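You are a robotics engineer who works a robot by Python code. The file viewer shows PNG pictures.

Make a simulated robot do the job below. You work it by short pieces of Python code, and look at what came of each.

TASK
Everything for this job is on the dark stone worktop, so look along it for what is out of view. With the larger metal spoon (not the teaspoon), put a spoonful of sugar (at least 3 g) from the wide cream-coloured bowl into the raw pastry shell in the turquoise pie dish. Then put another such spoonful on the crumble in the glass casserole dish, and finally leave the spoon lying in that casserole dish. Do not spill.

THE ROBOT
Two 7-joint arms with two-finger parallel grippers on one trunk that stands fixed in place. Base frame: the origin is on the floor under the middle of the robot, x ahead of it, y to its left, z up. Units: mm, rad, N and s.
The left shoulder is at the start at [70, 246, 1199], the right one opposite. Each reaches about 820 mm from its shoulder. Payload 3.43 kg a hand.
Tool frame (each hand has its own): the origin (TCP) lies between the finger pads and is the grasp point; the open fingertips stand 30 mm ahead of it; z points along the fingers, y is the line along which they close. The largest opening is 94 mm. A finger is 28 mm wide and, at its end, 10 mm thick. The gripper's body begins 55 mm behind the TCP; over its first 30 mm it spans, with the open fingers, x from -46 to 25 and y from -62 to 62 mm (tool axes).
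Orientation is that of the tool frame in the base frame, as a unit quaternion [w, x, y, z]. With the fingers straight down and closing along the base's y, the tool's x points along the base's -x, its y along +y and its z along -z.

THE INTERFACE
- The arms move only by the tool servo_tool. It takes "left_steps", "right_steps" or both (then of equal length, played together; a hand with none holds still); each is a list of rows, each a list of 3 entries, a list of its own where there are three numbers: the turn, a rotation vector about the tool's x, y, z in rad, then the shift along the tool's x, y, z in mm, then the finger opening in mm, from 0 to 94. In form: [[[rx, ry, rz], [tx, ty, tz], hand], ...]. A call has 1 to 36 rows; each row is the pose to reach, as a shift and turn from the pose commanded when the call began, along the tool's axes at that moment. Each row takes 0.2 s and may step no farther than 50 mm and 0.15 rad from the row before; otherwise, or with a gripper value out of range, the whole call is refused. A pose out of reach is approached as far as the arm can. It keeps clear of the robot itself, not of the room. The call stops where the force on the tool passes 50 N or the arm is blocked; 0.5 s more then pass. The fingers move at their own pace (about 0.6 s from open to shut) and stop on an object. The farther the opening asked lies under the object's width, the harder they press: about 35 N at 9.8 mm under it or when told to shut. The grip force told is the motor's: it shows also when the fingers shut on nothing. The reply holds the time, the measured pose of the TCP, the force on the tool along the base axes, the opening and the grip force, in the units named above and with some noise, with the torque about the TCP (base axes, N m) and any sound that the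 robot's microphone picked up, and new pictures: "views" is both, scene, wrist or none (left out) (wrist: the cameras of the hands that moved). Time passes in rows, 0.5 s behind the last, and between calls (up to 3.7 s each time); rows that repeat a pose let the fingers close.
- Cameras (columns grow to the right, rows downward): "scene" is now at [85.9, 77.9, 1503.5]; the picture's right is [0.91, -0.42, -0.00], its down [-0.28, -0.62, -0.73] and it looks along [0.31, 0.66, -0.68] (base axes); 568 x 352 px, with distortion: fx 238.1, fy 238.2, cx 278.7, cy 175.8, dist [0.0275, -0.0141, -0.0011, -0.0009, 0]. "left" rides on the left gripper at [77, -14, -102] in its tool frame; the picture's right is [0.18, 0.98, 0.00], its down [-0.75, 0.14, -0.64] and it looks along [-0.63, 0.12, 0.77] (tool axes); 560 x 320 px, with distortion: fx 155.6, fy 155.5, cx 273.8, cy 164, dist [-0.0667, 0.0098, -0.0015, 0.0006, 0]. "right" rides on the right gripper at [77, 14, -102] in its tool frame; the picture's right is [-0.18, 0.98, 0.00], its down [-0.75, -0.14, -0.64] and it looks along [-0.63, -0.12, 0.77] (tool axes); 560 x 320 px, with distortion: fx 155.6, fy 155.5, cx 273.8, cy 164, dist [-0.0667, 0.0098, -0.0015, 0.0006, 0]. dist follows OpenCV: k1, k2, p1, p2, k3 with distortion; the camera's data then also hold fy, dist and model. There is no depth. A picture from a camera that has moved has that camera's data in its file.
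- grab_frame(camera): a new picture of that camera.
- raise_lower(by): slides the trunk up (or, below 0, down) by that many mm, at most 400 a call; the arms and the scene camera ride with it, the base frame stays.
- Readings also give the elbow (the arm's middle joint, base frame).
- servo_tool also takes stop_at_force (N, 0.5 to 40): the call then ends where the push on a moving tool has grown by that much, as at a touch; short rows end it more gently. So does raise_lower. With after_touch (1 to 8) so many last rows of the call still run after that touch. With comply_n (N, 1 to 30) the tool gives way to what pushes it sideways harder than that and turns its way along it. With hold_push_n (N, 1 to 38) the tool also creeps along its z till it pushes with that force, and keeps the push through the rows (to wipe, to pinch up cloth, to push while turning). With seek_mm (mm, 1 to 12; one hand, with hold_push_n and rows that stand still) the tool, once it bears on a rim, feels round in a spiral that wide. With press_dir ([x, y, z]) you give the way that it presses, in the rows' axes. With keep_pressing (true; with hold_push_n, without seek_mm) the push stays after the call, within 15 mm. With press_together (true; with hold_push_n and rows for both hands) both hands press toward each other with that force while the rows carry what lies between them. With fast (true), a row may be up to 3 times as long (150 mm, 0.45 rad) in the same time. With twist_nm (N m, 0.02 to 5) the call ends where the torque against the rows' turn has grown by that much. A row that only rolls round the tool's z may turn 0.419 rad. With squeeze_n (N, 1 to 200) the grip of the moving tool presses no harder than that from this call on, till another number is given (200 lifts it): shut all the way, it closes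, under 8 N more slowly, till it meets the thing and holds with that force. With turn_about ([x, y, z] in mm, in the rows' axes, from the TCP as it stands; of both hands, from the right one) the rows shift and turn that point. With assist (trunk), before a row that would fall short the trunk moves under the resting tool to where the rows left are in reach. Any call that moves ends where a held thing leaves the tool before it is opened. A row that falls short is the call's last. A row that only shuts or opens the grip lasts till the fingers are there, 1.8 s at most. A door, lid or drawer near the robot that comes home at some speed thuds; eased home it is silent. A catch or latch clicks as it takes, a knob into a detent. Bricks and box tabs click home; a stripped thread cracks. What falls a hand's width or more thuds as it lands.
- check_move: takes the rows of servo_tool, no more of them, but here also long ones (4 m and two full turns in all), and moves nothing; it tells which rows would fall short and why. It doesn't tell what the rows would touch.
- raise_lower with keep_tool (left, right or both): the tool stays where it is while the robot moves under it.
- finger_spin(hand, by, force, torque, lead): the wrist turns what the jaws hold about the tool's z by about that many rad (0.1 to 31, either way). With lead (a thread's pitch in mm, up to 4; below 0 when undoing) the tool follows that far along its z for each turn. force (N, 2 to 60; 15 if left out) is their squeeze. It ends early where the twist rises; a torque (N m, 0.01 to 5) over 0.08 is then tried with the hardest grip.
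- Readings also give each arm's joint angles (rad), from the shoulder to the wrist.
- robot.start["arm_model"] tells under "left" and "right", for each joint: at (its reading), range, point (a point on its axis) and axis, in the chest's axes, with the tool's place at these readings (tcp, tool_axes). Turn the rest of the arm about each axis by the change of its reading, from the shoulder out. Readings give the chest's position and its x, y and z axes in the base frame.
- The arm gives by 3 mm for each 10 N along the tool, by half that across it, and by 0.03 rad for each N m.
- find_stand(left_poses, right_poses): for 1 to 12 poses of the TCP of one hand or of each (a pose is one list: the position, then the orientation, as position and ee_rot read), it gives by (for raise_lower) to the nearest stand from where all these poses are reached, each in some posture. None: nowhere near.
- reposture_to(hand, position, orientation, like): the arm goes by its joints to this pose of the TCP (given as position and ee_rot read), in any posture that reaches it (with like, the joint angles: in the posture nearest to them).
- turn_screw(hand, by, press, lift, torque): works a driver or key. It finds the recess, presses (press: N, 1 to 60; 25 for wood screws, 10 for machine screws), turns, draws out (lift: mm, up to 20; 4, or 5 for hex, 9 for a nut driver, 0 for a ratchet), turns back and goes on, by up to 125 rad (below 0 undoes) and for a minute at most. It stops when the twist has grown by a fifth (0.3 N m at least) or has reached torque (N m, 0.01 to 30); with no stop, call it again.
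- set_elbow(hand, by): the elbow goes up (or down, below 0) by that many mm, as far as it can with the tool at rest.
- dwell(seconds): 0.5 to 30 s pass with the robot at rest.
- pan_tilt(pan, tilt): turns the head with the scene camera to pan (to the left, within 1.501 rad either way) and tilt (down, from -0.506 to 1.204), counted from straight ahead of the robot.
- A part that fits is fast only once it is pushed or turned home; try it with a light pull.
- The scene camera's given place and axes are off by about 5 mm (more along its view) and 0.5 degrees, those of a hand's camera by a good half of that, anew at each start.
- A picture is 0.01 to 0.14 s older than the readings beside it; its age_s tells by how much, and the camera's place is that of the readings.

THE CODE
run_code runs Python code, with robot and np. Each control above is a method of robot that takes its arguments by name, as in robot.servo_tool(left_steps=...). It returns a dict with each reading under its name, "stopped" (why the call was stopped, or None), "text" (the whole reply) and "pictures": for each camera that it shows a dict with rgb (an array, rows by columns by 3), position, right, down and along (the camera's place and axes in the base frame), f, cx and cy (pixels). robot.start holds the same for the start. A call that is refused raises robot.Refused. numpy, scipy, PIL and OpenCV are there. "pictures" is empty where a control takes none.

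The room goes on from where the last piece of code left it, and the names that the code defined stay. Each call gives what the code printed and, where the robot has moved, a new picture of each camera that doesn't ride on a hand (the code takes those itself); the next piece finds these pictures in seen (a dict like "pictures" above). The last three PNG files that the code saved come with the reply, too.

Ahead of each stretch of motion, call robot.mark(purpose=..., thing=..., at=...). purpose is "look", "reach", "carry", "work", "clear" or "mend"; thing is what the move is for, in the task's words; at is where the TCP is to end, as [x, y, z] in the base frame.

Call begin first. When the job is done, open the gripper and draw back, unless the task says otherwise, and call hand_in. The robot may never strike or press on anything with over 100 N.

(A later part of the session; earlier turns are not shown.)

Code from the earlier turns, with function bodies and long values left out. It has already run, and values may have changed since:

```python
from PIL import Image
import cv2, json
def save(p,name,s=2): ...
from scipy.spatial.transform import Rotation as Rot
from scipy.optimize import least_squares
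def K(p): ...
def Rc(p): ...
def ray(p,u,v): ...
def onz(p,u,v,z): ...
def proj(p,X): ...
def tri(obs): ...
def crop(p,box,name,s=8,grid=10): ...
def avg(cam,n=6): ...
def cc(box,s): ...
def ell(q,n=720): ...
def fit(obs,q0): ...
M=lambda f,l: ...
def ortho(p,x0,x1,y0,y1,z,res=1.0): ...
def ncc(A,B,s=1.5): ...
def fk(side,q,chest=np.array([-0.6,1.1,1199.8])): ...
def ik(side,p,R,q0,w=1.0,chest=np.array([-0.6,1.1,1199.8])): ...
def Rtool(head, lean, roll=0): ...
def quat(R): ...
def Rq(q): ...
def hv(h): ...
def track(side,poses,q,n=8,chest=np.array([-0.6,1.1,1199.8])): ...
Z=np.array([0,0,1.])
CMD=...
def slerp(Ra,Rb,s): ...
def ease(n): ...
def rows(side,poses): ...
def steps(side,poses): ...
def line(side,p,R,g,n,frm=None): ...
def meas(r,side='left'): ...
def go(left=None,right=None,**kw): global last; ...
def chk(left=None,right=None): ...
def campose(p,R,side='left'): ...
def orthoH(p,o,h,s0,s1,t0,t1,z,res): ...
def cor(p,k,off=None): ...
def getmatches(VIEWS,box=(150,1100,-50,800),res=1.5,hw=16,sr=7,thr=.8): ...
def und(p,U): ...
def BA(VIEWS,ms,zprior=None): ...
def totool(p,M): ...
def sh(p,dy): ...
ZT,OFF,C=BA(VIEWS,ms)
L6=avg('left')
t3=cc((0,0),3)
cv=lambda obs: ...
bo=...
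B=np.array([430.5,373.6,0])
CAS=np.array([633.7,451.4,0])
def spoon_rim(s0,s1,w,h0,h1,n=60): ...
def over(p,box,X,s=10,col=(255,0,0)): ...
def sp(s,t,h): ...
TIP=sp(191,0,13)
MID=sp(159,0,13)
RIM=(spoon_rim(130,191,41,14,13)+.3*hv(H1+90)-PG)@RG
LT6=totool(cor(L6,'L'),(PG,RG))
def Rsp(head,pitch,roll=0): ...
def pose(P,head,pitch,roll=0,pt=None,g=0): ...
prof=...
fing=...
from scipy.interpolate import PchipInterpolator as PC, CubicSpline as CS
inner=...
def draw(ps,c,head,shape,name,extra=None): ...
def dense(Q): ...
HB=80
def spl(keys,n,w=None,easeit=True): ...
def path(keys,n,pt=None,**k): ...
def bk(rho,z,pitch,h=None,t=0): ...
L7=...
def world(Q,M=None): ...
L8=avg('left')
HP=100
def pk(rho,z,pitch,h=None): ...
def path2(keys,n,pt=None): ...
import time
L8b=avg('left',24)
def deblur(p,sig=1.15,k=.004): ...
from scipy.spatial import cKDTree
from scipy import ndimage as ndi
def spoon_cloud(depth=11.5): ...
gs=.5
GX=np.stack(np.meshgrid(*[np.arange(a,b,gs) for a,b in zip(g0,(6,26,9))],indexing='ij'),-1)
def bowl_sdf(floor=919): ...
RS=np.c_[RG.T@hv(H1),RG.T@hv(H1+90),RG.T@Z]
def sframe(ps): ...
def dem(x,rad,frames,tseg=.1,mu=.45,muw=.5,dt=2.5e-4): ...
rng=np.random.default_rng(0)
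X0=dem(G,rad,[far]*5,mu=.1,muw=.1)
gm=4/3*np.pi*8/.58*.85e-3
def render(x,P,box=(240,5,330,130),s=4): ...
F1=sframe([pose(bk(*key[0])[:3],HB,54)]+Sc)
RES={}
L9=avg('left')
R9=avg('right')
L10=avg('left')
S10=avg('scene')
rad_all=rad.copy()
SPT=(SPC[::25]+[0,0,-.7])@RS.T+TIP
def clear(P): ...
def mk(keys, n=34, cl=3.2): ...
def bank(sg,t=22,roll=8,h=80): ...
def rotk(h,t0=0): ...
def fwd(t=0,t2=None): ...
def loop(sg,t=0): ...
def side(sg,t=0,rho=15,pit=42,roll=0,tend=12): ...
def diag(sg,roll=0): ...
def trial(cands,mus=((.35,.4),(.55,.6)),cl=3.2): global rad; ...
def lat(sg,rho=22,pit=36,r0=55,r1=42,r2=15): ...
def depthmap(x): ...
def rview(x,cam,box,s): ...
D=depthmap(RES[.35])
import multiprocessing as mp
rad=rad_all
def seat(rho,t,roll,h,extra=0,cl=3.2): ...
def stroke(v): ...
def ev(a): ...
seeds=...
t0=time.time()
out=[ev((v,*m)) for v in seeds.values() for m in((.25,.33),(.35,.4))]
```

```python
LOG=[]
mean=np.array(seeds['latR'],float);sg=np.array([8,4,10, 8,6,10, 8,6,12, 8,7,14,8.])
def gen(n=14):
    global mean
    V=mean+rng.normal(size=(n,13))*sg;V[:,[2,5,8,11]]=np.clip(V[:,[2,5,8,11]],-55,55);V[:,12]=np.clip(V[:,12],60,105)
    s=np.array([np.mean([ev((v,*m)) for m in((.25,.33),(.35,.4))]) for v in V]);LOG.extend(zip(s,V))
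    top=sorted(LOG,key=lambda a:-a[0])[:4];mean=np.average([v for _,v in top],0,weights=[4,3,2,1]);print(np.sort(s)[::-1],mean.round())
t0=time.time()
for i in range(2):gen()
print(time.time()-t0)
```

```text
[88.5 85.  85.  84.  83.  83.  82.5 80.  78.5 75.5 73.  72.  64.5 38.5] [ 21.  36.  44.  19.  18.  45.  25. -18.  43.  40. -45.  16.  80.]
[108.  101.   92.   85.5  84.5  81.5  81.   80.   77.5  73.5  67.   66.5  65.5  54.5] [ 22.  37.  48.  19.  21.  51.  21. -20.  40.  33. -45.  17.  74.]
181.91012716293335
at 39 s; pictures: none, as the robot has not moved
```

```python
for i in range(2):gen()
```

```text
[106.5 103.  101.   93.5  89.   88.5  87.5  85.   81.   75.5  72.   71.5  65.   41.5] [ 12.  37.  48.  19.  25.  54.  28. -18.  44.  38. -46.  19.  79.]
[113.  103.  101.  100.5  99.   97.5  90.   88.5  86.5  86.5  85.5  79.   71.5  68.5] [ 16.  40.  50.  14.  23.  52.  27. -20.  48.  36. -46.  27.  79.]
at 39 s; pictures: none, as the robot has not moved
```

```python
sg*=.75
for i in range(2):gen()
```

```text
[121.  111.  110.5 110.  108.5 106.5 106.5 103.5 103.   94.5  92.   92.   91.5  84.5] [ 15.  42.  54.  11.  21.  52.  23. -22.  53.  34. -47.  25.  80.]
[132.5 122.  114.  110.5 109.5 107.5 107.5 103.  101.5 100.   95.5  95.   91.5  26. ] [ 12.  43.  55.   7.  23.  54.  22. -26.  55.  34. -49.  22.  78.]
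at 39 s; pictures: none, as the robot has not moved
```

```python
FG=np.vstack([dense(fing[:4])+[0,y,0] for y in(-15,0,15)]+[dense(prof[7:])]+[dense(np.array([[14,y,-55],[14,y,12],[-14,y,12],[-14,y,-55.]])) for y in(-22,22)])
top=sorted(LOG,key=lambda a:-a[0])[:2]
for s,v in top:print(s,v.round())
def evp(ps,mu,muw,d):
    keep=RES[mu][:,2]<985;fr=[(p+d,R) for p,R in sframe(ps)]
    x=dem(RES[mu][keep],rad_all[keep],fr,tseg=.09,mu=mu,muw=muw,dt=3.3e-4);return round((x[:,2]>985).sum()*gm,1),x
ims=[]
for v in (top[0][1],mean):
    ks=stroke(v);ps=mk(ks,36);print(np.array(ks).round(1))
    o=[evp(ps,*a) for a in[(.2,.3,np.zeros(3)),(.25,.33,np.zeros(3)),(.55,.6,np.zeros(3)),(.25,.33,np.array([-2,0,2.])),(.25,.33,np.array([0,-2,1.]))]]
    print([a[0] for a in o]);rad=rad_all;ims.append(np.hstack([render(a[1],ps[-1],s=3) for a in o]))
Image.fromarray(np.vstack(ims)).save('a.png')
```

```text
132.5 [ 15.  45.  54.   3.  24.  55.  23. -29.  55.  29. -54.  19.  74.]
122.0 [  8.  41.  55.   5.  25.  54.  21. -24.  55.  40. -44.  19.  81.]
[[  14.5   45.1  962.    39.9   73.9   54.1]
 [  14.5   45.1  941.7   36.9   73.9   54.1]
 [   6.2   39.1  935.4   40.8   73.9   54.6]
 [   3.2   28.1  930.1   42.1   73.9   55. ]
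 [   6.5   11.   925.8   40.8   73.9   55. ]
 [  17.6  -15.1  928.    40.3   73.9   55. ]
 [  24.2  -33.4  937.3   34.3   73.9   53.9]
 [  26.7  -44.6  950.6   26.8   73.9   40.6]
 [  24.5  -45.9  951.3   26.8   73.9   18.7]
 [  30.5  -46.9  959.3   19.8   73.9    7.5]
 [  40.3  -41.7  971.    14.    73.9    0. ]
 [  49.5  -26.2  988.     6.    73.9    0. ]
 [  51.7   -5.5 1008.     0.    73.9    0. ]]
[np.float64(5.6), np.float64(5.9), np.float64(6.8), np.float64(2.9), np.float64(5.1)]
[[  12.3   42.9  962.    39.1   78.    54.6]
 [  12.3   42.9  938.8   36.1   78.    54.6]
 [   7.9   37.5  934.5   38.8   78.    54. ]
 [   6.8   27.2  929.5   39.5   78.    53.8]
 [   9.    11.3  925.7   40.9   78.    54. ]
 [  17.2  -13.2  927.7   40.3   78.    54.8]
 [  24.   -30.4  936.9   32.1   78.    54. ]
 [  29.2  -41.9  949.6   26.8   78.    42. ]
 [  29.4  -42.9  950.8   26.8   78.    21.9]
 [  35.4  -43.4  958.8   19.8   78.     8.8]
 [  44.3  -37.4  971.    14.    78.     0. ]
 [  51.5  -21.9  988.     6.    78.     0. ]
 [  52.    -1.8 1008.     0.    78.     0. ]]
[np.float64(5.7), np.float64(5.6), np.float64(6.9), np.float64(3.3), np.float64(4.7)]
at 39 s; pictures: a.png
```

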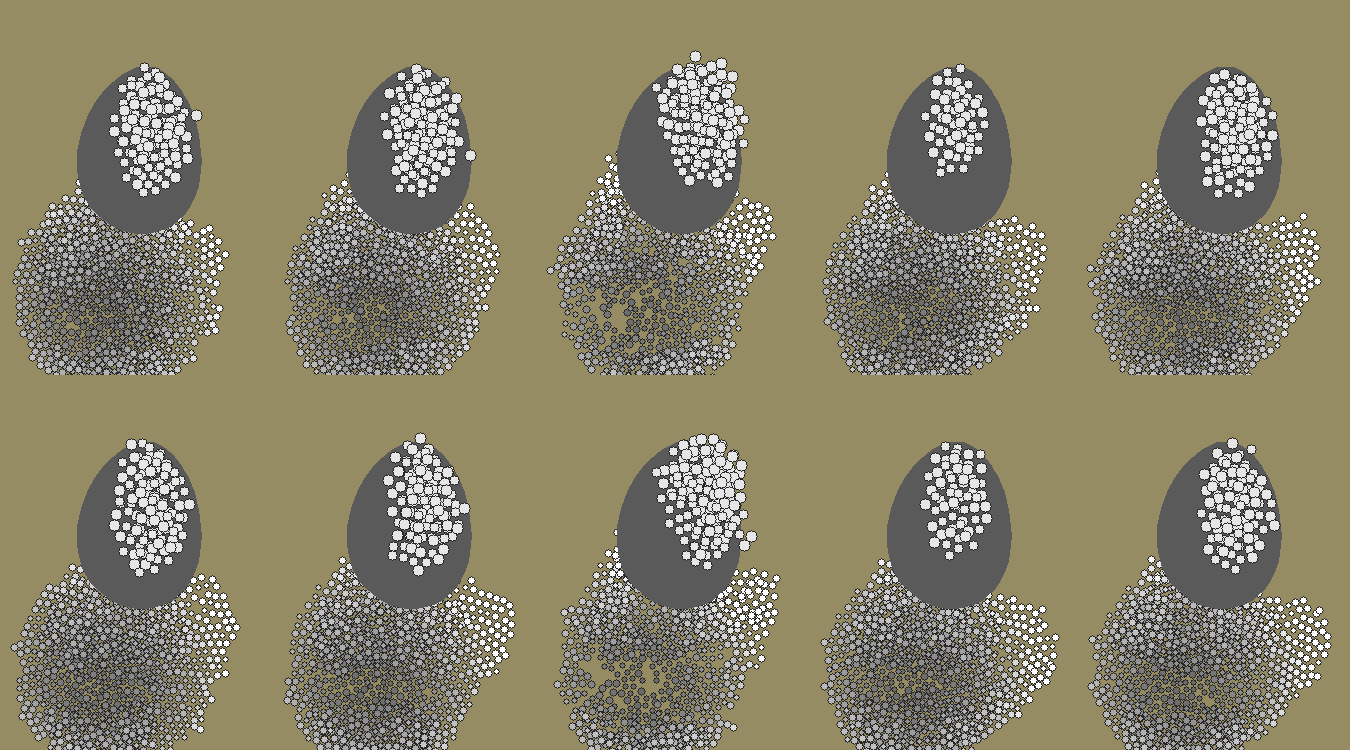

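```python
ks2=[(12.3,42.9,966,40,78,54),(12.3,43.5,938.3,36.5,78,54),(7.9,38,933.5,39,78,54),(6.5,27.5,928.3,40.3,78,54),(9,11.3,924.5,41.3,78,54),(17.4,-13.5,926.5,40,78,54),(24.3,-31,936,32.5,78,53),(28.5,-41,947,27.5,78,42),(30.5,-44,951.5,25.5,78,22),(35.4,-44,959.5,19.8,78,7),(43,-37.4,972,13,78,-4),(48,-24,990,5,77,-7),(48,-12,1010,-1,75,-6)]
Sc2=mk(ks2,36,cl=2.0)
print([tuple(np.round(clear(P),1).tolist()) for P in Sc2])
print([evp(Sc2,*a)[0] for a in[(.25,.33,np.zeros(3)),(.35,.4,np.zeros(3)),(.25,.33,np.array([-2,0,2.]))]])
T=world(TIP)[0];k=ks2[0];Th=B+k[0]*hv(HB)+k[1]*hv(HB+90)+k[2]*Z
Bk=path([[*T,HP,74,0],[280,662,995,98,68,0],[320,560,1020,92,55,14],[372,430,1016,82,43,45],[*(Th+[0,3,28]),79,40,53],[*Th,78,40,54]],20)
print(np.array([world([77,-14,-102],P)[0] for P in Bk[::3]+Sc2[::4]]).round())
chk(Bk+Sc2[2::3])
if 'every row is in reach' in robot.check_move(left_steps=rows('left',Bk+Sc2[2::3]))['text']:
    robot.mark(purpose='carry',thing='larger metal spoon back to the sugar bowl',at=Bk[-1][0].tolist())
    r=go(Bk)
    L11=avg('left');R11=avg('right');S11=avg('scene');M11=meas(r)
    print(totool(cor(L11,'L'),CMD['left'])['position'])
    X=world(np.vstack([RIM[::2],prof]))
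    Image.fromarray(np.hstack([over(cor(R11,'R'),(375,0,435,70),X,8),over(cor(S11,'S'),(165,190,235,260),X,8),over({**LT6,'rgb':L11['rgb']},(250,20,320,90),RIM,8)])).save('a.png')
    def camcmd(p):
        q=dict(LT6);q['rgb']=p['rgb'];q['position']=world(LT6['position'])[0]
        for k in('right','down','along'):q[k]=CMD['left'][1]@LT6[k]
        return q
    Image.fromarray(over(camcmd(L11),(0,0,560,320),np.vstack([ell([*B[:2],981,75],90),ell([*B[:2],937,47],60)]),3)).save('b.png')
    crop(S11,(0,180,180,310),'c.png',7)
```

```text
[(14.4, 26.3), (12.5, 21.8), (10.7, 16.4), (8.0, 12.4), (3.7, 8.3), (2.0, 6.5), (2.1, 6.6), (2.0, 7.1), (2.2, 8.5), (2.2, 7.2), (2.6, 6.3), (2.8, 6.0), (2.5, 6.0), (2.0, 6.2), (2.1, 6.1), (2.2, 5.9), (2.4, 7.5), (2.6, 10.2), (2.5, 10.8), (2.3, 11.2), (2.1, 11.5), (2.3, 11.9), (3.3, 12.0), (4.1, 11.6), (4.8, 11.4), (6.5, 11.8), (8.9, 9.8), (11.1, 8.2), (13.6, 6.8), (17.8, 5.6), (21.0, 5.8), (25.1, 5.8), (29.9, 7.2), (33.8, 8.8), (36.4, 10.2), (37.4, 10.7)]
[np.float64(6.6), np.float64(7.2), np.float64(4.9)]
[[ 243.  773. 1132.]
 [ 255.  736. 1186.]
 [ 302.  653. 1215.]
 [ 360.  560. 1222.]
 [ 420.  461. 1212.]
 [ 471.  359. 1187.]
 [ 485.  322. 1139.]
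 [ 485.  320. 1132.]
 [ 482.  312. 1105.]
 [ 506.  315. 1095.]
 [ 537.  317. 1094.]
 [ 554.  300. 1098.]
 [ 524.  311. 1131.]
 [ 462.  313. 1145.]
 [ 417.  301. 1143.]
 [ 390.  287. 1145.]]
L steps (np.float64(30.673893616219587), 0.3621491256070817) 32
left hand would fall short: row 30 (row 30: the arm would meet the robot's body; short by 14.0 mm and 0.14 rad; another posture of the arm reaches the last pose; with assist the robot looks for a place from which the rows are in reach)
at 39 s; pictures: scene
```

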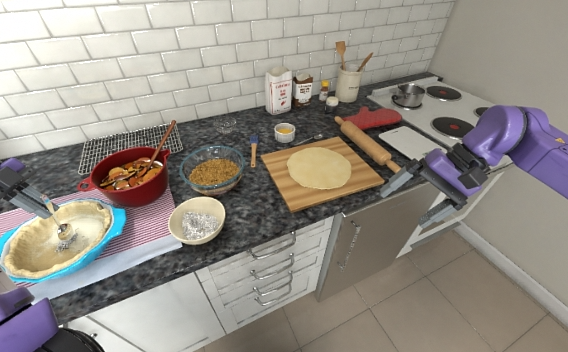

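```python
for nm,tail in {'a':[(35.4,-44,959.5,19.8,78,8),(43,-37.4,972,13,79,1),(48,-27,990,5,80,0),(49,-20,1010,-1,80,0)],
 'b':[(35.4,-44,959.5,19.8,78,8),(43,-37.4,972,13,77,1),(48,-27,990,5,75,0),(49,-20,1010,-1,72,0)],
 'c':[(35.4,-44,959.5,19.8,79,8),(43,-37.4,972,13,82,1),(48,-27,990,5,84,0),(49,-15,1010,-1,85,0)]}.items():
    S_=mk(ks2[:9]+tail,36,cl=2.0);print(nm)
    chk(Bk[1::2]+S_[3:16:3]+S_[16:])
track('left',[(str(i),*P[:2]) for i,P in enumerate(Bk[3::4]+Sc2[3::4])],np.array(r['left_joint angles']),n=3);
```

```text
a
L steps (np.float64(61.267949807663506), 0.23880834665088416) 35
every row is in reach
b
L steps (np.float64(61.267949807663506), 0.23880834665088416) 35
left hand would fall short: row 28 (row 28: the arm would meet the robot's body; short by 4.0 mm and 0.035 rad; another posture of the arm reaches the last pose; with assist the robot looks for a place from which the rows are in reach)
c
L steps (np.float64(61.267949807663506), 0.23880834665088416) 35
every row is in reach
0 [ 2.79  0.52 -1.11  1.42  0.89 -1.84 -2.13] err 0.0 elbow [ 163.  414. 1419.] wrist [ 273.  707. 1298.]
1 [ 2.78  0.11 -0.95  1.79  0.77 -1.62 -2.25] err 0.0 elbow [ 187.  303. 1460.] wrist [ 341.  568. 1324.]
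2 [ 2.73 -0.21 -0.68  1.94  0.69 -1.58 -2.26] err 0.0 elbow [ 205.  204. 1453.] wrist [ 416.  421. 1308.]
3 [ 2.69 -0.38 -0.31  1.9   0.57 -1.66 -2.1 ] err 0.0 elbow [ 213.  148. 1433.] wrist [ 477.  269. 1263.]
4 [ 2.59 -0.38 -0.18  1.89  0.47 -1.57 -2.06] err 0.0 elbow [ 236.  144. 1415.] wrist [ 485.  228. 1206.]
5 [ 2.54 -0.38 -0.14  1.89  0.41 -1.49 -1.98] err 0.0 elbow [ 246.  143. 1406.] wrist [ 482.  215. 1178.]
6 [ 2.48 -0.33 -0.15  1.82  0.42 -1.51 -2.  ] err 0.0 elbow [ 262.  157. 1399.] wrist [ 499.  221. 1169.]
7 [ 2.39 -0.3  -0.17  1.68  0.44 -1.59 -1.98] err 0.0 elbow [ 280.  167. 1384.] wrist [ 530.  225. 1168.]
8 [ 2.32 -0.35 -0.2   1.57  0.44 -1.63 -1.88] err 0.0 elbow [ 290.  153. 1365.] wrist [ 550.  206. 1160.]
9 [ 2.4  -0.38 -0.19  1.64  0.39 -1.44 -1.73] err 0.0 elbow [ 274.  144. 1380.] wrist [ 536.  200. 1177.]
10 [ 2.63 -0.38 -0.11  1.94  0.26 -0.92 -1.58] err 0.0 elbow [ 228.  142. 1420.] wrist [ 470.  210. 1198.]
11 [ 2.74 -0.38  0.02  2.16 -0.22 -0.58 -1.09] err 0.0 elbow [ 201.  139. 1436.] wrist [ 415.  194. 1182.]
12 [ 2.78 -0.38  0.12  2.26 -0.67 -0.61 -0.59] err 0.0 elbow [ 191.  136. 1440.] wrist [ 381.  175. 1166.]
13 [ 2.81 -0.38  0.18  2.31 -0.78 -0.67 -0.46] err 0.0 elbow [ 184.  135. 1443.] wrist [ 365.  167. 1162.]
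at 39 s; pictures: scene
```

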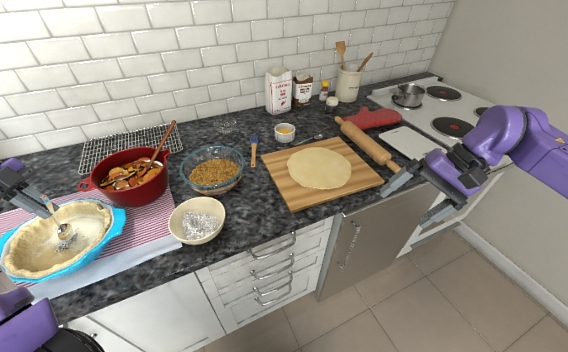

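```python
ks2=ks2[:9]+[(35.4,-44,959.5,19.8,78.5,8),(43,-37.4,972,13,80,1),(48,-27,990,5,81,0),(49,-20,1010,-1,81,0)]
print(steps('left',Bk))
robot.mark(purpose='carry',thing='larger metal spoon back to the sugar bowl',at=Bk[-1][0].tolist())
r=go(Bk)
L11=avg('left');R11=avg('right');S11=avg('scene');M11=meas(r)
print(totool(cor(L11,'L'),CMD['left'])['position'])
X=world(np.vstack([RIM[::2],prof]))
Image.fromarray(np.hstack([over(cor(R11,'R'),(375,0,435,70),X,8),over(cor(S11,'S'),(165,190,235,260),X,8),over({**LT6,'rgb':L11['rgb']},(250,20,320,90),RIM,8)])).save('a.png')
def camcmd(p):
    q=dict(LT6);q['rgb']=p['rgb'];q['position']=world(LT6['position'])[0]
    for k in('right','down','along'):q[k]=CMD['left'][1]@LT6[k]
    return q
Image.fromarray(over(camcmd(L11),(0,0,560,320),np.vstack([ell([*B[:2],981,75],90),ell([*B[:2],937,47],60),ell([*CAS[:2],983.4,103.8],90)]),3)).save('b.png')
crop(S11,(0,180,180,310),'c.png',7)
```

```text
(np.float64(30.673893616219587), 0.12096080486327147)
left pos [ 383.4  295.3 1059.7] err [ 0.95  0.02 -1.25] rot err deg [ 0.2  -0.13  0.04] F [-0.4, 0.5, -0.7] T [-0.01, 0.01, 0.01] w 9.0 32.1 
 q [2.618, -0.171, -0.051, 1.894, 0.269, -1.583, -1.855] elbow [236.7, 197.8, 1429.9]
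t 42.9 stopped None chest [0.7, -1.0, 1199.9] ["left joints allow a turn about the tool's z of: [2.793, -0.349]"]
[  75.19  -13.74 -102.66]
Traceback (most recent call last):
  File "code46", line 14, in <module>
    Image.fromarray(over(camcmd(L11),(0,0,560,320),np.vstack([ell([*B[:2],981,75],90),ell([*B[:2],937,47],60),ell([*CAS[:2],983.4,103.8],90)]),3)).save('b.png')
                    ~~~~^^^^^^^^^^^^^^^^^^^^^^^^^^^^^^^^^^^^^^^^^^^^^^^^^^^^^^^^^^^^^^^^^^^^^^^^^^^^^^^^^^^^^^^^^^^^^^^^^^^^^^^^^^^^^^^^^^^^^^^^^
  File "code22", line 18, in over
    for u,v in proj(p,X): cv2.circle(im,(int((u-box[0]+.5)*s),int((v-box[1]+.5)*s)),1,col,-1)
                          ~~~~~~~~~~^^^^^^^^^^^^^^^^^^^^^^^^^^^^^^^^^^^^^^^^^^^^^^^^^^^^^^^^^
cv2.error: OpenCV(4.12.0) :-1: error: (-5:Bad argument) in function 'circle'
> Overload resolution failed:
>  - Can't parse 'center'. Sequence item with index 0 has a wrong type
>  - Can't parse 'center'. Sequence item with index 0 has a wrong type
at 43 s; pictures: scene, a.png
```

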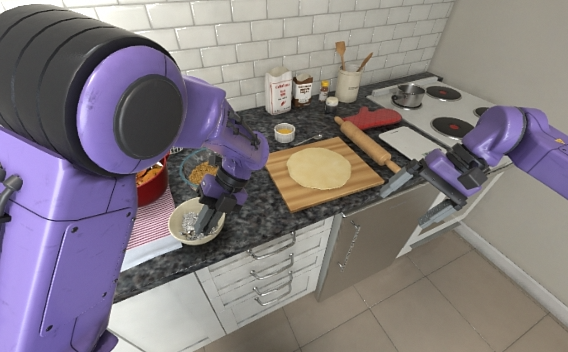

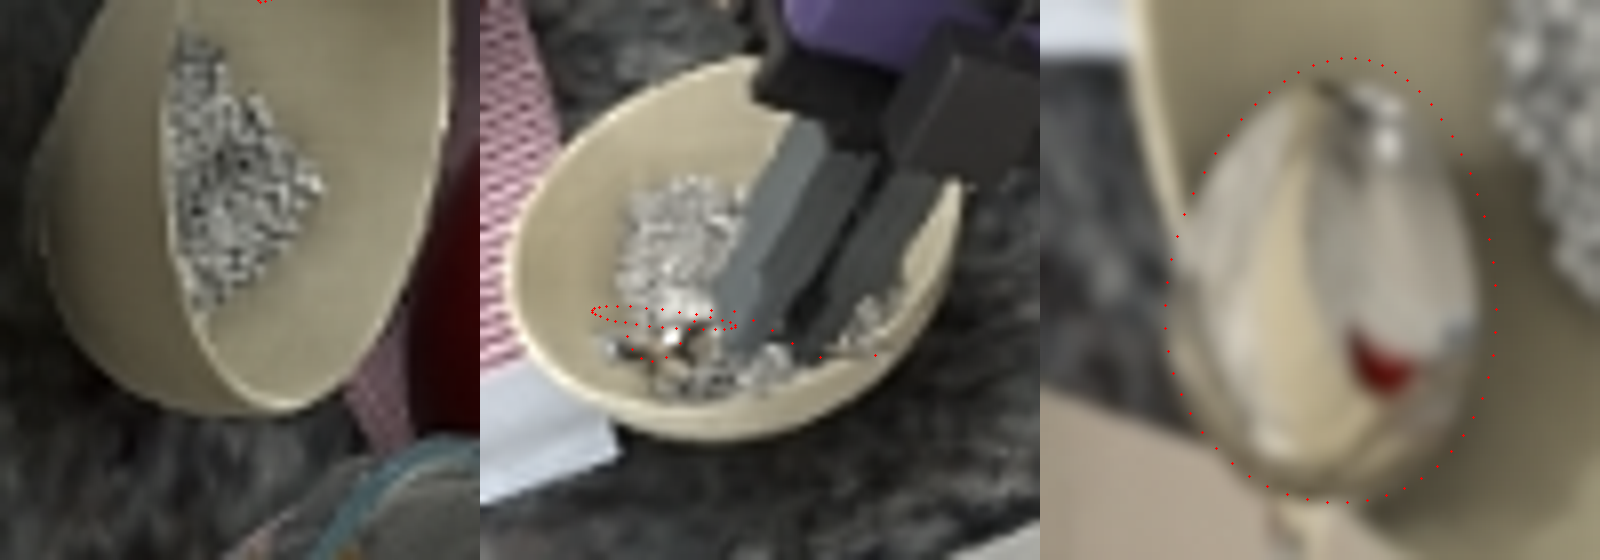

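```python
def over(p,box,X,s=10,col=(255,0,0)):
    im=np.array(Image.fromarray(np.asarray(p['rgb']).astype(np.uint8)).crop(box).resize(((box[2]-box[0])*s,(box[3]-box[1])*s),Image.BICUBIC))
    for u,v in proj(p,X):
        if abs(u)<2000 and abs(v)<2000: cv2.circle(im,(int((u-box[0]+.5)*s),int((v-box[1]+.5)*s)),1,col,-1)
    return im
L11=avg('left',20);S11=avg('scene',20)
Image.fromarray(np.vstack([np.hstack([over({**LT6,'rgb':deblur(p,k=.02)['rgb']},(255,18,315,100),np.vstack([RIM,prof[7:]]),7) for p in row]) for row in((L6,L7,L8),(L9,L10,L11))])).save('a.png')
Image.fromarray(over(camcmd(L11),(0,0,560,320),np.vstack([ell([*B[:2],981,75],90),ell([*B[:2],937,47],60)]),3)).save('b.png')
FC=np.array([[x,y,z] for x in(-14,14) for y in(-15,15) for z in (27,)],float)
X=world(np.vstack([RIM[::2],prof,FC]))
Image.fromarray(np.vstack([over(cor(S11,'S'),(170,210,230,245),X,18),over(cor(S10,'S'),(170,210,230,245),ell([*B[:2],981,75],90),18)])).save('c.png')
```

```text
at 43 s; pictures: a.png, b.png, c.png
```

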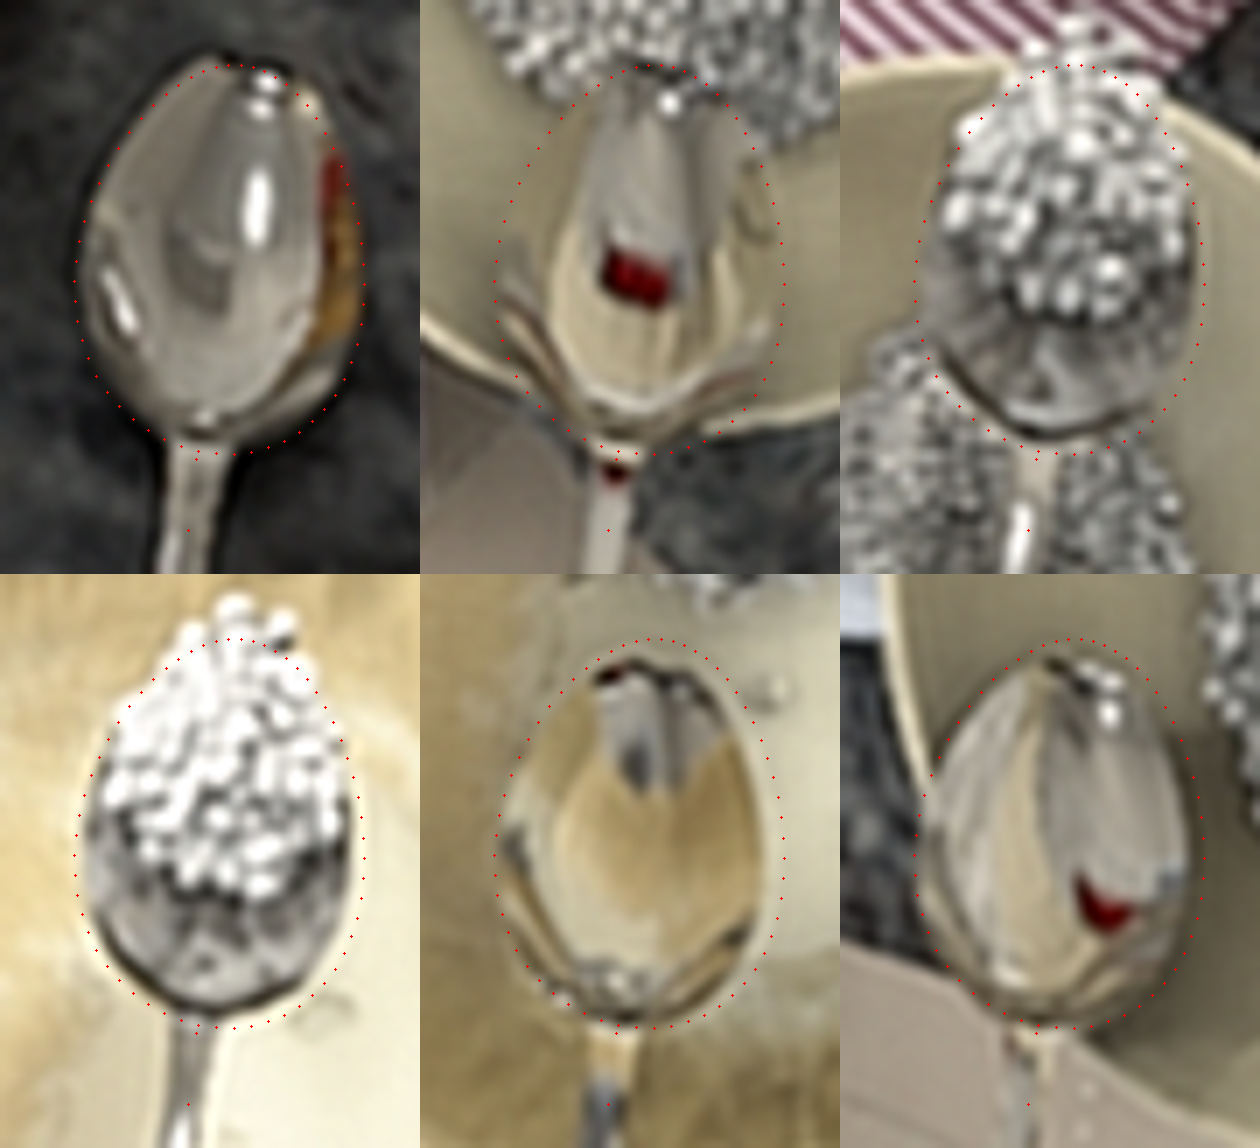

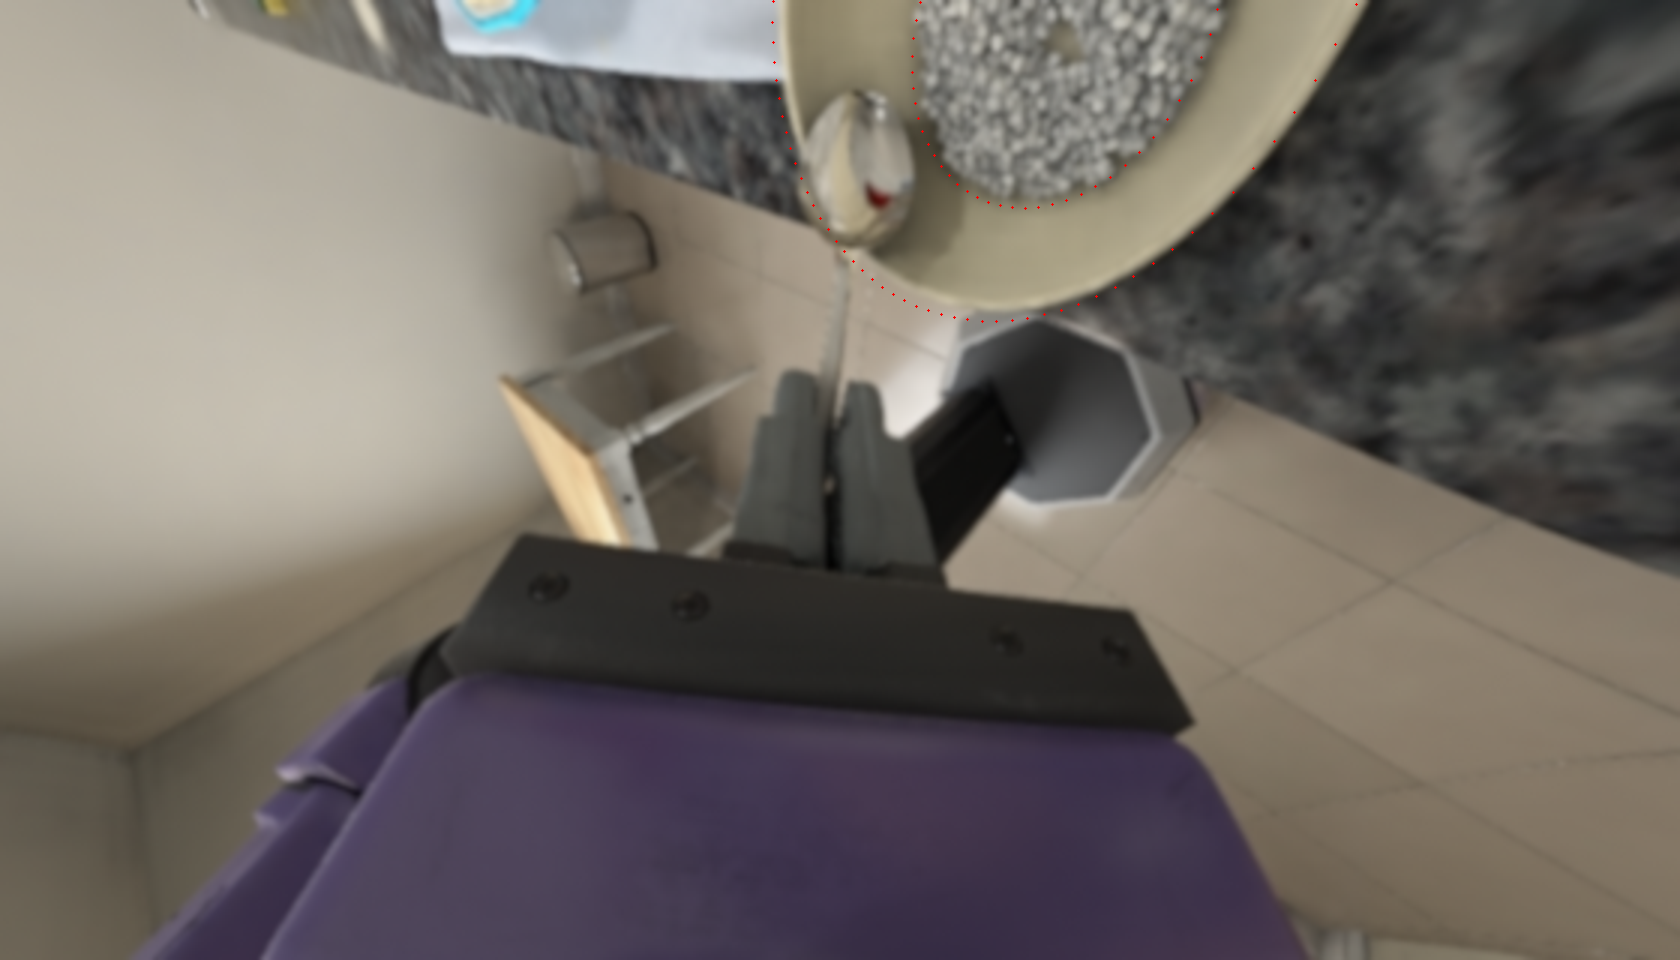

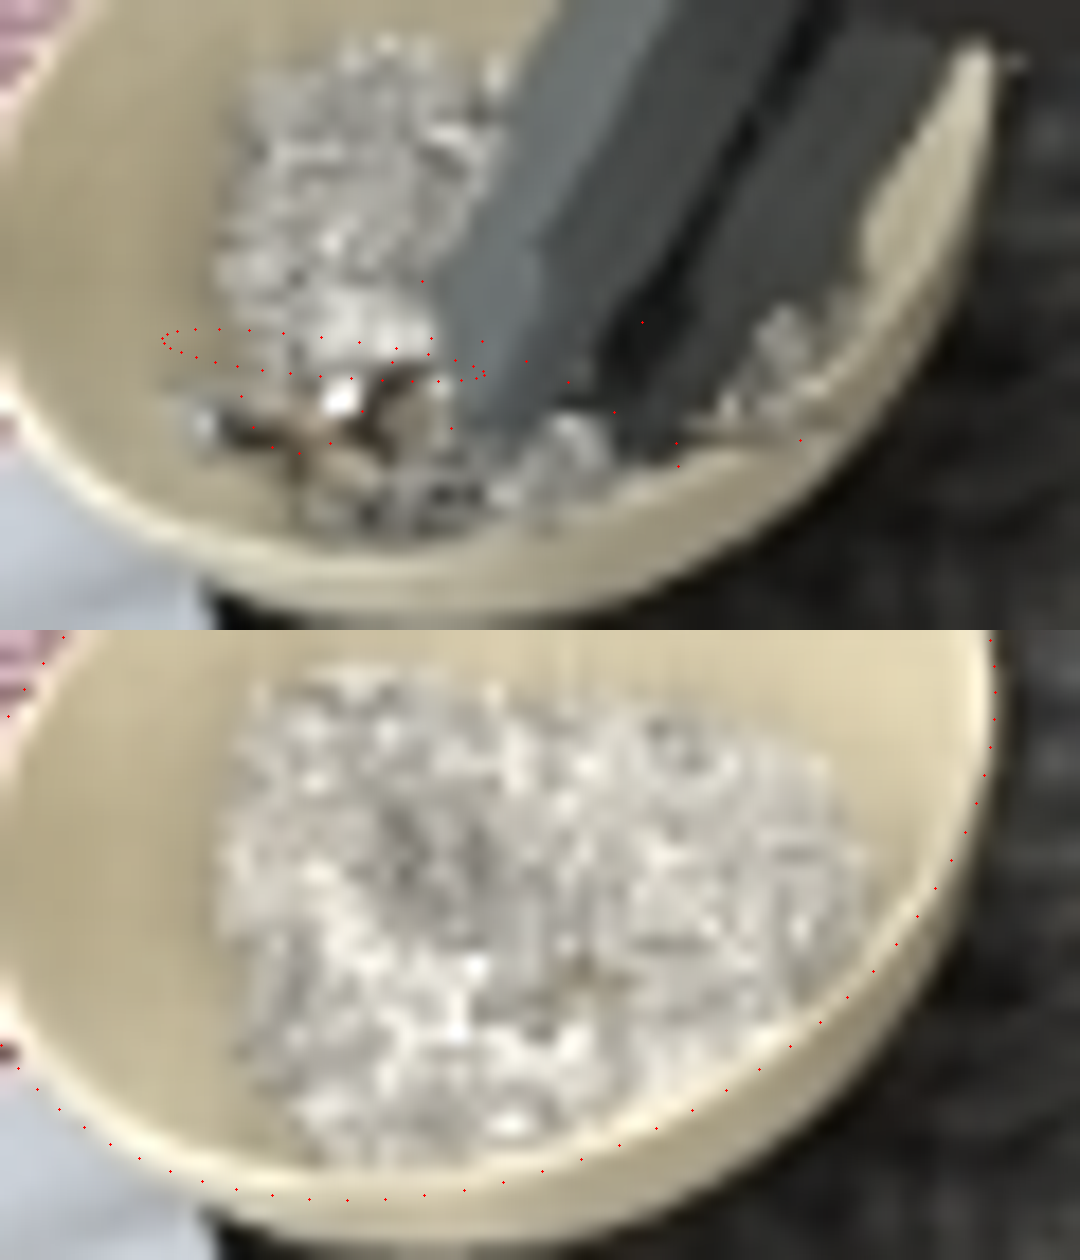

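```python
PIV=sp(67,0,8)
def inhand(Q,pit,yaw,roll,ds=0):
    R=RS@Rot.from_euler('xyz',[roll,pit,yaw],degrees=True).as_matrix()@RS.T;return (np.atleast_2d(Q)-PIV)@R.T+PIV+ds*RS[:,0]
k6=cc((255,18),7)
o6=M(k6,[(210,55),(165,100),(122,162),(92,215),(82,270),(88,335),(115,392),(160,437),(245,440),(300,415),(338,385),(357,330),(361,270),(353,200),(332,120),(305,78),(260,62)])
o10=M(k6,[(x-420,y-574) for x,y in[(630,658),(597,675),(560,715),(520,780),(502,840),(503,890),(525,955),(570,1005),(670,1012),(720,978),(752,935),(766,870),(762,800),(742,735),(715,688),(670,665)]])
o11=M(k6,[(x-840,y-574) for x,y in[(1050,656),(1005,680),(965,728),(936,790),(921,860),(926,915),(950,970),(990,1008),(1095,1015),(1145,975),(1178,920),(1189,860),(1184,800),(1165,740),(1135,690),(1095,664)]])
def onplane(u):
    d=ray(LT6,*u);n_=RS[:,2];return LT6['position']+d*((MID+.5*n_-LT6['position'])@n_)/(d@n_)
l6=np.array([(onplane(u)-TIP)@RS for u in o6]);print(l6.round(1)[:,:2].tolist())
def shape(s0,s1,w,e,pw):
    t=np.linspace(0,2*np.pi,400,endpoint=False);u=np.cos(t);s=(s0+s1)/2+(s1-s0)/2*u;y=w/2*np.sign(np.sin(t))*abs(np.sin(t))**pw*(1-e*u)
    return np.c_[s,y,.5*(1-u)]@RS.T+TIP
def dist(U,pts):
    T=np.roll(U,-1,0)-np.roll(U,1,0);T/=np.linalg.norm(T,axis=1)[:,None];o=[]
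    for pt in pts:
        dd=U-pt;i=np.argmin((dd**2).sum(1));o.append(dd[i,0]*T[i,1]-dd[i,1]*T[i,0])
    return np.array(o)
s6=least_squares(lambda q:dist(proj(LT6,inhand(shape(*q[:5]),0,q[5],q[6])),o6),[-60,0.1,40,.17,1,.1,.1],diff_step=1e-3);print('L6',s6.x,s6.fun.std())
for nm,o in(('L10',o10),('L11',o11)):
    s_=least_squares(lambda q:np.r_[dist(proj(LT6,inhand(shape(*s6.x[:5]),*q[:3])),o)+q[3],q[3]*.5],[2,.1,.1,.1],diff_step=1e-3);print(nm,s_.x,s_.fun.std())
print('hole',tri([(cor(S10,'S'),202.0,228.9),(cor(L8,'L'),271.4,105.8),(cor(L11,'L'),1066/3-.5,42/3-.5)]))
ro=M(t3,[(779,10),(785,90),(797,150),(880,268),(930,298),(1000,311),(1080,299),(1160,259),(1240,187),(1310,98),(1365,10)])
print(fit(bo+[(cor(L11,'L'),ro)],[430,375,980,75]),fit(bo+[(camcmd(L11),ro)],[430,375,980,75]))
for nm,cm in(('meas',cor(L11,'L')),('cmd',camcmd(L11))):
  for ref in('L2','R0','S0'):
    f=lambda A:(lambda g:cv2.GaussianBlur(g,(0,0),3)-cv2.GaussianBlur(g,(0,0),16))(A.astype(np.float32).mean(2))
    m=cv2.matchTemplate(f(ortho(cm,470,570,230,330,ZT,.5)),f(ortho(C[ref],470,570,230,330,ZT,.5))[20:-20,20:-20],cv2.TM_CCOEFF_NORMED);v,u=np.unravel_index(m.argmax(),m.shape);print(nm,ref,m.max().round(2),(u-20)*.5,-(v-20)*.5)
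X=world(inhand(np.vstack([RIM[::2],prof]),*s_.x[:3]))
Image.fromarray(over(cor(S11,'S'),(170,210,230,245),X,18)).save('c.png')
```

```text
[[-0.2, 6.5], [-9.1, 11.8], [-20.3, 16.5], [-29.3, 19.4], [-37.9, 19.5], [-47.2, 17.3], [-54.7, 12.5], [-59.8, 5.5], [-57.7, -6.2], [-52.3, -13.4], [-46.6, -18.2], [-37.7, -20.0], [-28.4, -19.5], [-17.8, -17.0], [-5.9, -12.4], [-0.2, -7.7], [0.6, -0.8]]
L6 [-59.56   2.09  38.34   0.19   0.91  -0.34  -4.89] 0.5280519581800516
L10 [ 1.79  0.19 -5.    0.88] 0.4242102562402232
L11 [ 1.83  0.24 -4.03  0.59] 0.3993431242185432
hole (array([431.32, 372.53, 922.23]), [array([-0.1,  0.2]), array([0.9, 0.2]), array([-1. ,  0.3])])
(array([431.25, 373.54, 980.75,  75.03]), np.float64(0.83)) (array([431.69, 373.94, 980.27,  74.97]), np.float64(1.08))
meas L2 0.49 -0.5 5.0
meas R0 0.55 1.5 0.0
meas S0 0.58 1.5 -0.5
cmd L2 0.49 0.0 5.0
cmd R0 0.55 2.0 0.5
cmd S0 0.58 2.0 0.0
at 43 s; pictures: c.png
```

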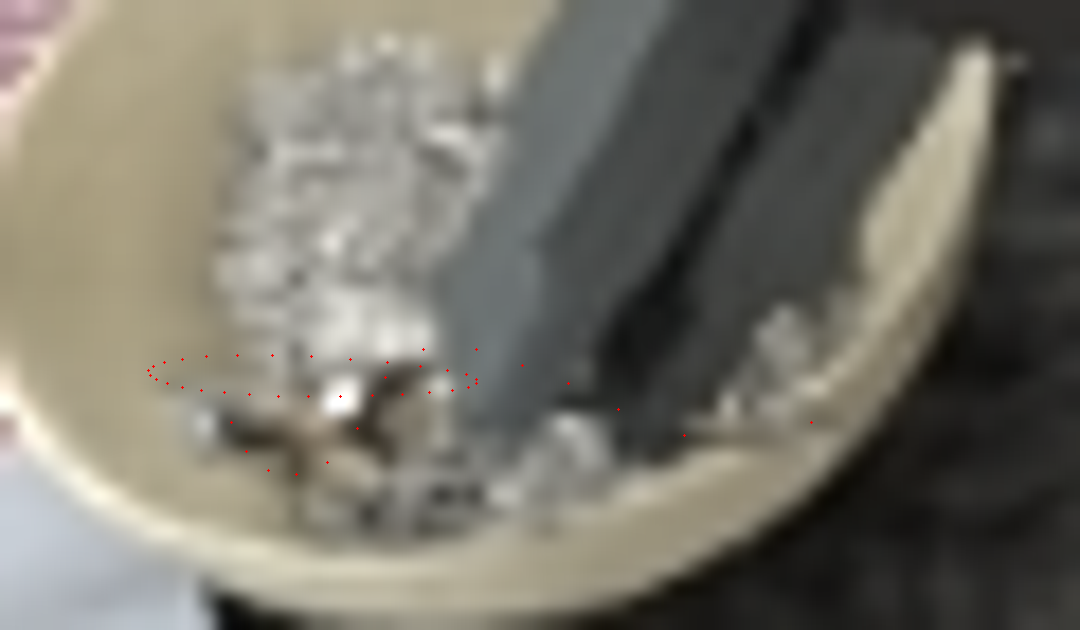

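```python
TIP0,MID0,RS0,prof0=TIP.copy(),MID.copy(),RS.copy(),prof.copy();RIM0=shape(-59.5,1.2,37.8,.19,.91)[::7]
def spoon_cloud(depth=11.5):
    pts=[]
    for u in np.linspace(-1,1,200):
        w=37.2/2*max(0,1-u*u)**.455*(1-.19*u)
        for v in np.linspace(-1,1,max(3,int(w*7))):
            rr=min(1,u*u+v*v*(1-u*u));pts.append((-29.4+30.1*u,v*w,.5*(1-u)-.6-depth*(1-rr)**.9*(1-.2*u)))
    for s in np.arange(-59.5,-100,-.4):
        for y in np.arange(-3.5,3.6,.5):pts.append((s,y,min(3,.5+(-59.5-s)*.25)))
    return np.array(pts)
SPC=spoon_cloud()
SDF=np.minimum(cKDTree(SPC).query(GX.reshape(-1,3),distance_upper_bound=6)[0].reshape(GX.shape[:3]),6);SG=np.stack(np.gradient(SDF,gs),-1);SG/=np.linalg.norm(SG,axis=-1,keepdims=True)+1e-9
def sethand(pit,yaw,roll):
    global TIP,MID,RS,prof,RIM,SPT,FG
    D=RS0@Rot.from_euler('xyz',[roll,pit,yaw],degrees=True).as_matrix()@RS0.T;f=lambda Q:(Q-PIV)@D.T+PIV
    TIP,MID,prof,RIM=f(TIP0),f(MID0),f(prof0),f(RIM0);RS=D@RS0;SPT=np.vstack([(SPC[::25]+[0,0,-.7])@RS.T+TIP,RIM])
    FG=np.vstack([dense(fing[:4])+[0,y,0] for y in(-15,0,15)]+[dense(prof[7:])]+[dense(np.array([[14,y,-55],[14,y,12],[-14,y,12],[-14,y,-55.]])) for y in(-22,22)])
def Rsp(head,pitch,roll=0): return Rot.from_euler('xyz',[roll,pitch,head],degrees=True).as_matrix()@RS.T
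sethand(2.1,.3,-2)
def state(P=None):
    P=P or CMD['left'];e=Rot.from_matrix(P[1]@RS).as_euler('xyz',degrees=True);return np.array([*world(TIP,P)[0],e[2],e[1],e[0]])
dB=np.array([2,.8,0.]);st=state();print(st);d=st[:3]-B-dB
ks2[0]=(d@hv(HB),d@hv(HB+90),d[2],st[4],st[3],st[5]);print(np.round(ks2[0],1))
S_=mk(ks2,36,cl=2.0)
print([tuple(np.round(clear(P),1).tolist()) for P in S_])
print([evp(S_,*a)[0] for a in[(.25,.33,np.zeros(3)),(.35,.4,np.zeros(3)),(.25,.33,np.array([-2,0,2.]))]])
Sc2=[(p+dB,R,g) for p,R,g in S_]
print(np.array([state(P) for P in Sc2]).round(1))
chk(Sc2)
```

```text
[386.06 392.84 964.4   80.48  40.97  53.61]
[ 10.1  48.9 964.4  41.   80.5  53.6]
[(8.8, 23.4), (7.6, 18.8), (6.6, 13.3), (5.4, 10.3), (2.9, 8.1), (2.2, 7.0), (2.2, 7.0), (2.1, 7.4), (2.0, 8.6), (2.2, 8.2), (2.0, 6.7), (2.2, 6.2), (2.1, 6.4), (2.1, 7.1), (2.2, 7.2), (2.1, 6.8), (2.2, 7.8), (2.1, 9.8), (2.1, 10.6), (2.1, 11.1), (2.2, 11.5), (2.0, 11.7), (2.8, 12.1), (3.8, 11.8), (4.4, 11.3), (5.4, 11.5), (7.3, 12.1), (9.2, 10.7), (11.1, 9.6), (14.2, 8.5), (17.6, 8.0), (21.6, 8.3), (26.4, 9.4), (30.5, 10.9), (33.2, 12.1), (34.3, 12.5)]
[np.float64(5.5), np.float64(6.1), np.float64(3.5)]
[[ 386.1  393.   962.8   80.3   40.4   53.6]
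 [ 386.3  393.4  958.8   79.8   39.1   53.7]
 [ 387.1  393.8  952.8   79.1   37.6   53.8]
 [ 388.8  394.   945.8   78.4   36.7   53.9]
 [ 391.   394.1  940.1   78.    36.5   54. ]
 [ 394.1  391.6  936.    78.    37.6   54. ]
 [ 398.8  387.6  932.5   78.    39.4   54. ]
 [ 405.4  385.6  929.3   78.    40.2   54. ]
 [ 412.3  385.3  926.9   78.    40.8   54. ]
 [ 419.7  385.1  925.5   78.    41.2   54. ]
 [ 426.9  385.4  924.6   78.    41.3   54. ]
 [ 434.5  386.4  924.9   78.    41.    54. ]
 [ 442.   387.8  925.9   78.    40.6   54. ]
 [ 448.7  389.   927.5   78.    40.    54. ]
 [ 454.8  390.1  929.8   78.    38.4   53.9]
 [ 460.7  391.4  932.6   78.    35.6   53.6]
 [ 466.   392.6  936.    78.    32.9   53.1]
 [ 470.9  393.7  939.5   78.    30.8   51.3]
 [ 475.3  394.7  943.9   78.    28.8   46.9]
 [ 478.   395.4  947.2   78.    27.4   41.6]
 [ 479.4  395.8  949.    78.    26.7   34.9]
 [ 480.6  396.3  950.2   78.    26.1   27.1]
 [ 481.3  397.1  952.1   78.    25.2   20.3]
 [ 481.7  398.7  955.    78.2   23.1   14.2]
 [ 482.   401.   958.5   78.4   20.5    9. ]
 [ 481.4  403.7  962.5   78.8   18.     5.5]
 [ 479.3  407.2  967.1   79.5   15.5    2.5]
 [ 476.8  410.3  972.    80.    13.     1. ]
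 [ 474.1  412.7  977.2   80.4   10.5    0.5]
 [ 471.1  415.   982.6   80.8    8.     0.2]
 [ 468.2  416.6  988.3   81.     5.6    0. ]
 [ 465.7  417.7  994.3   81.     3.5    0. ]
 [ 463.5  418.6 1000.7   81.     1.5   -0. ]
 [ 461.9  419.  1005.7   81.     0.1   -0. ]
 [ 461.   419.2 1008.8   81.    -0.7   -0. ]
 [ 460.7  419.2 1010.    81.    -1.     0. ]]
L steps (np.float64(8.788136456103045), 0.1358742793852859) 36
every row is in reach
at 43 s; pictures: scene
```

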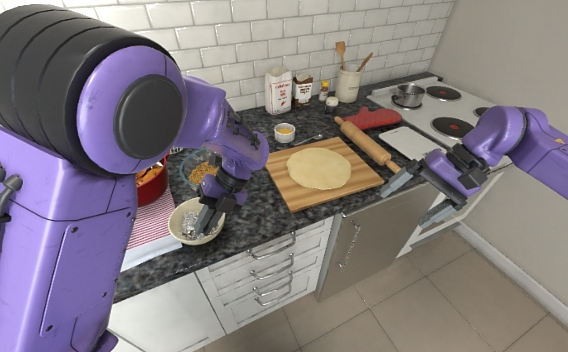

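```python
robot.mark(purpose='work',thing='scoop sugar from the cream-coloured bowl',at=Sc2[-1][0].tolist())
r=go(Sc2,stop_at_force=4.5)
L12=avg('left',12);R12=avg('right');S12=avg('scene');M12=meas(r)
Image.fromarray(np.hstack([over({**LT6,'rgb':deblur(p,k=.02)['rgb']},(240,5,330,130),RIM,8) for p in (L8b,L12)])).save('a.png')
Image.fromarray(over(cor(L12,'L'),(0,0,560,320),np.vstack([ell([*B[:2],981,75],90),ell([*B[:2],937,47],60),ell([*CAS[:2],983.4,103.8],90)]),3)).save('b.png')
crop(R12,(360,0,500,100),'c.png',8)
```

```text
left pos [ 439.8  283.6 1020.7] err [ 0.61 -0.63 -2.63] rot err deg [ 0.15 -0.06 -0.11] F [0.3, 0.4, -1.8] T [-0.03, 0.03, 0.01] w 9.0 32.2 
 q [2.602, -0.075, 0.257, 2.087, -0.754, -1.196, -0.319] elbow [242.8, 217.5, 1431.8]
t 52.3 stopped None chest [-0.9, 0.0, 1198.2] ["left joints allow a turn about the tool's z of: [3.665, -0.698]"]
at 53 s; pictures: scene, a.png, b.png, c.png
```

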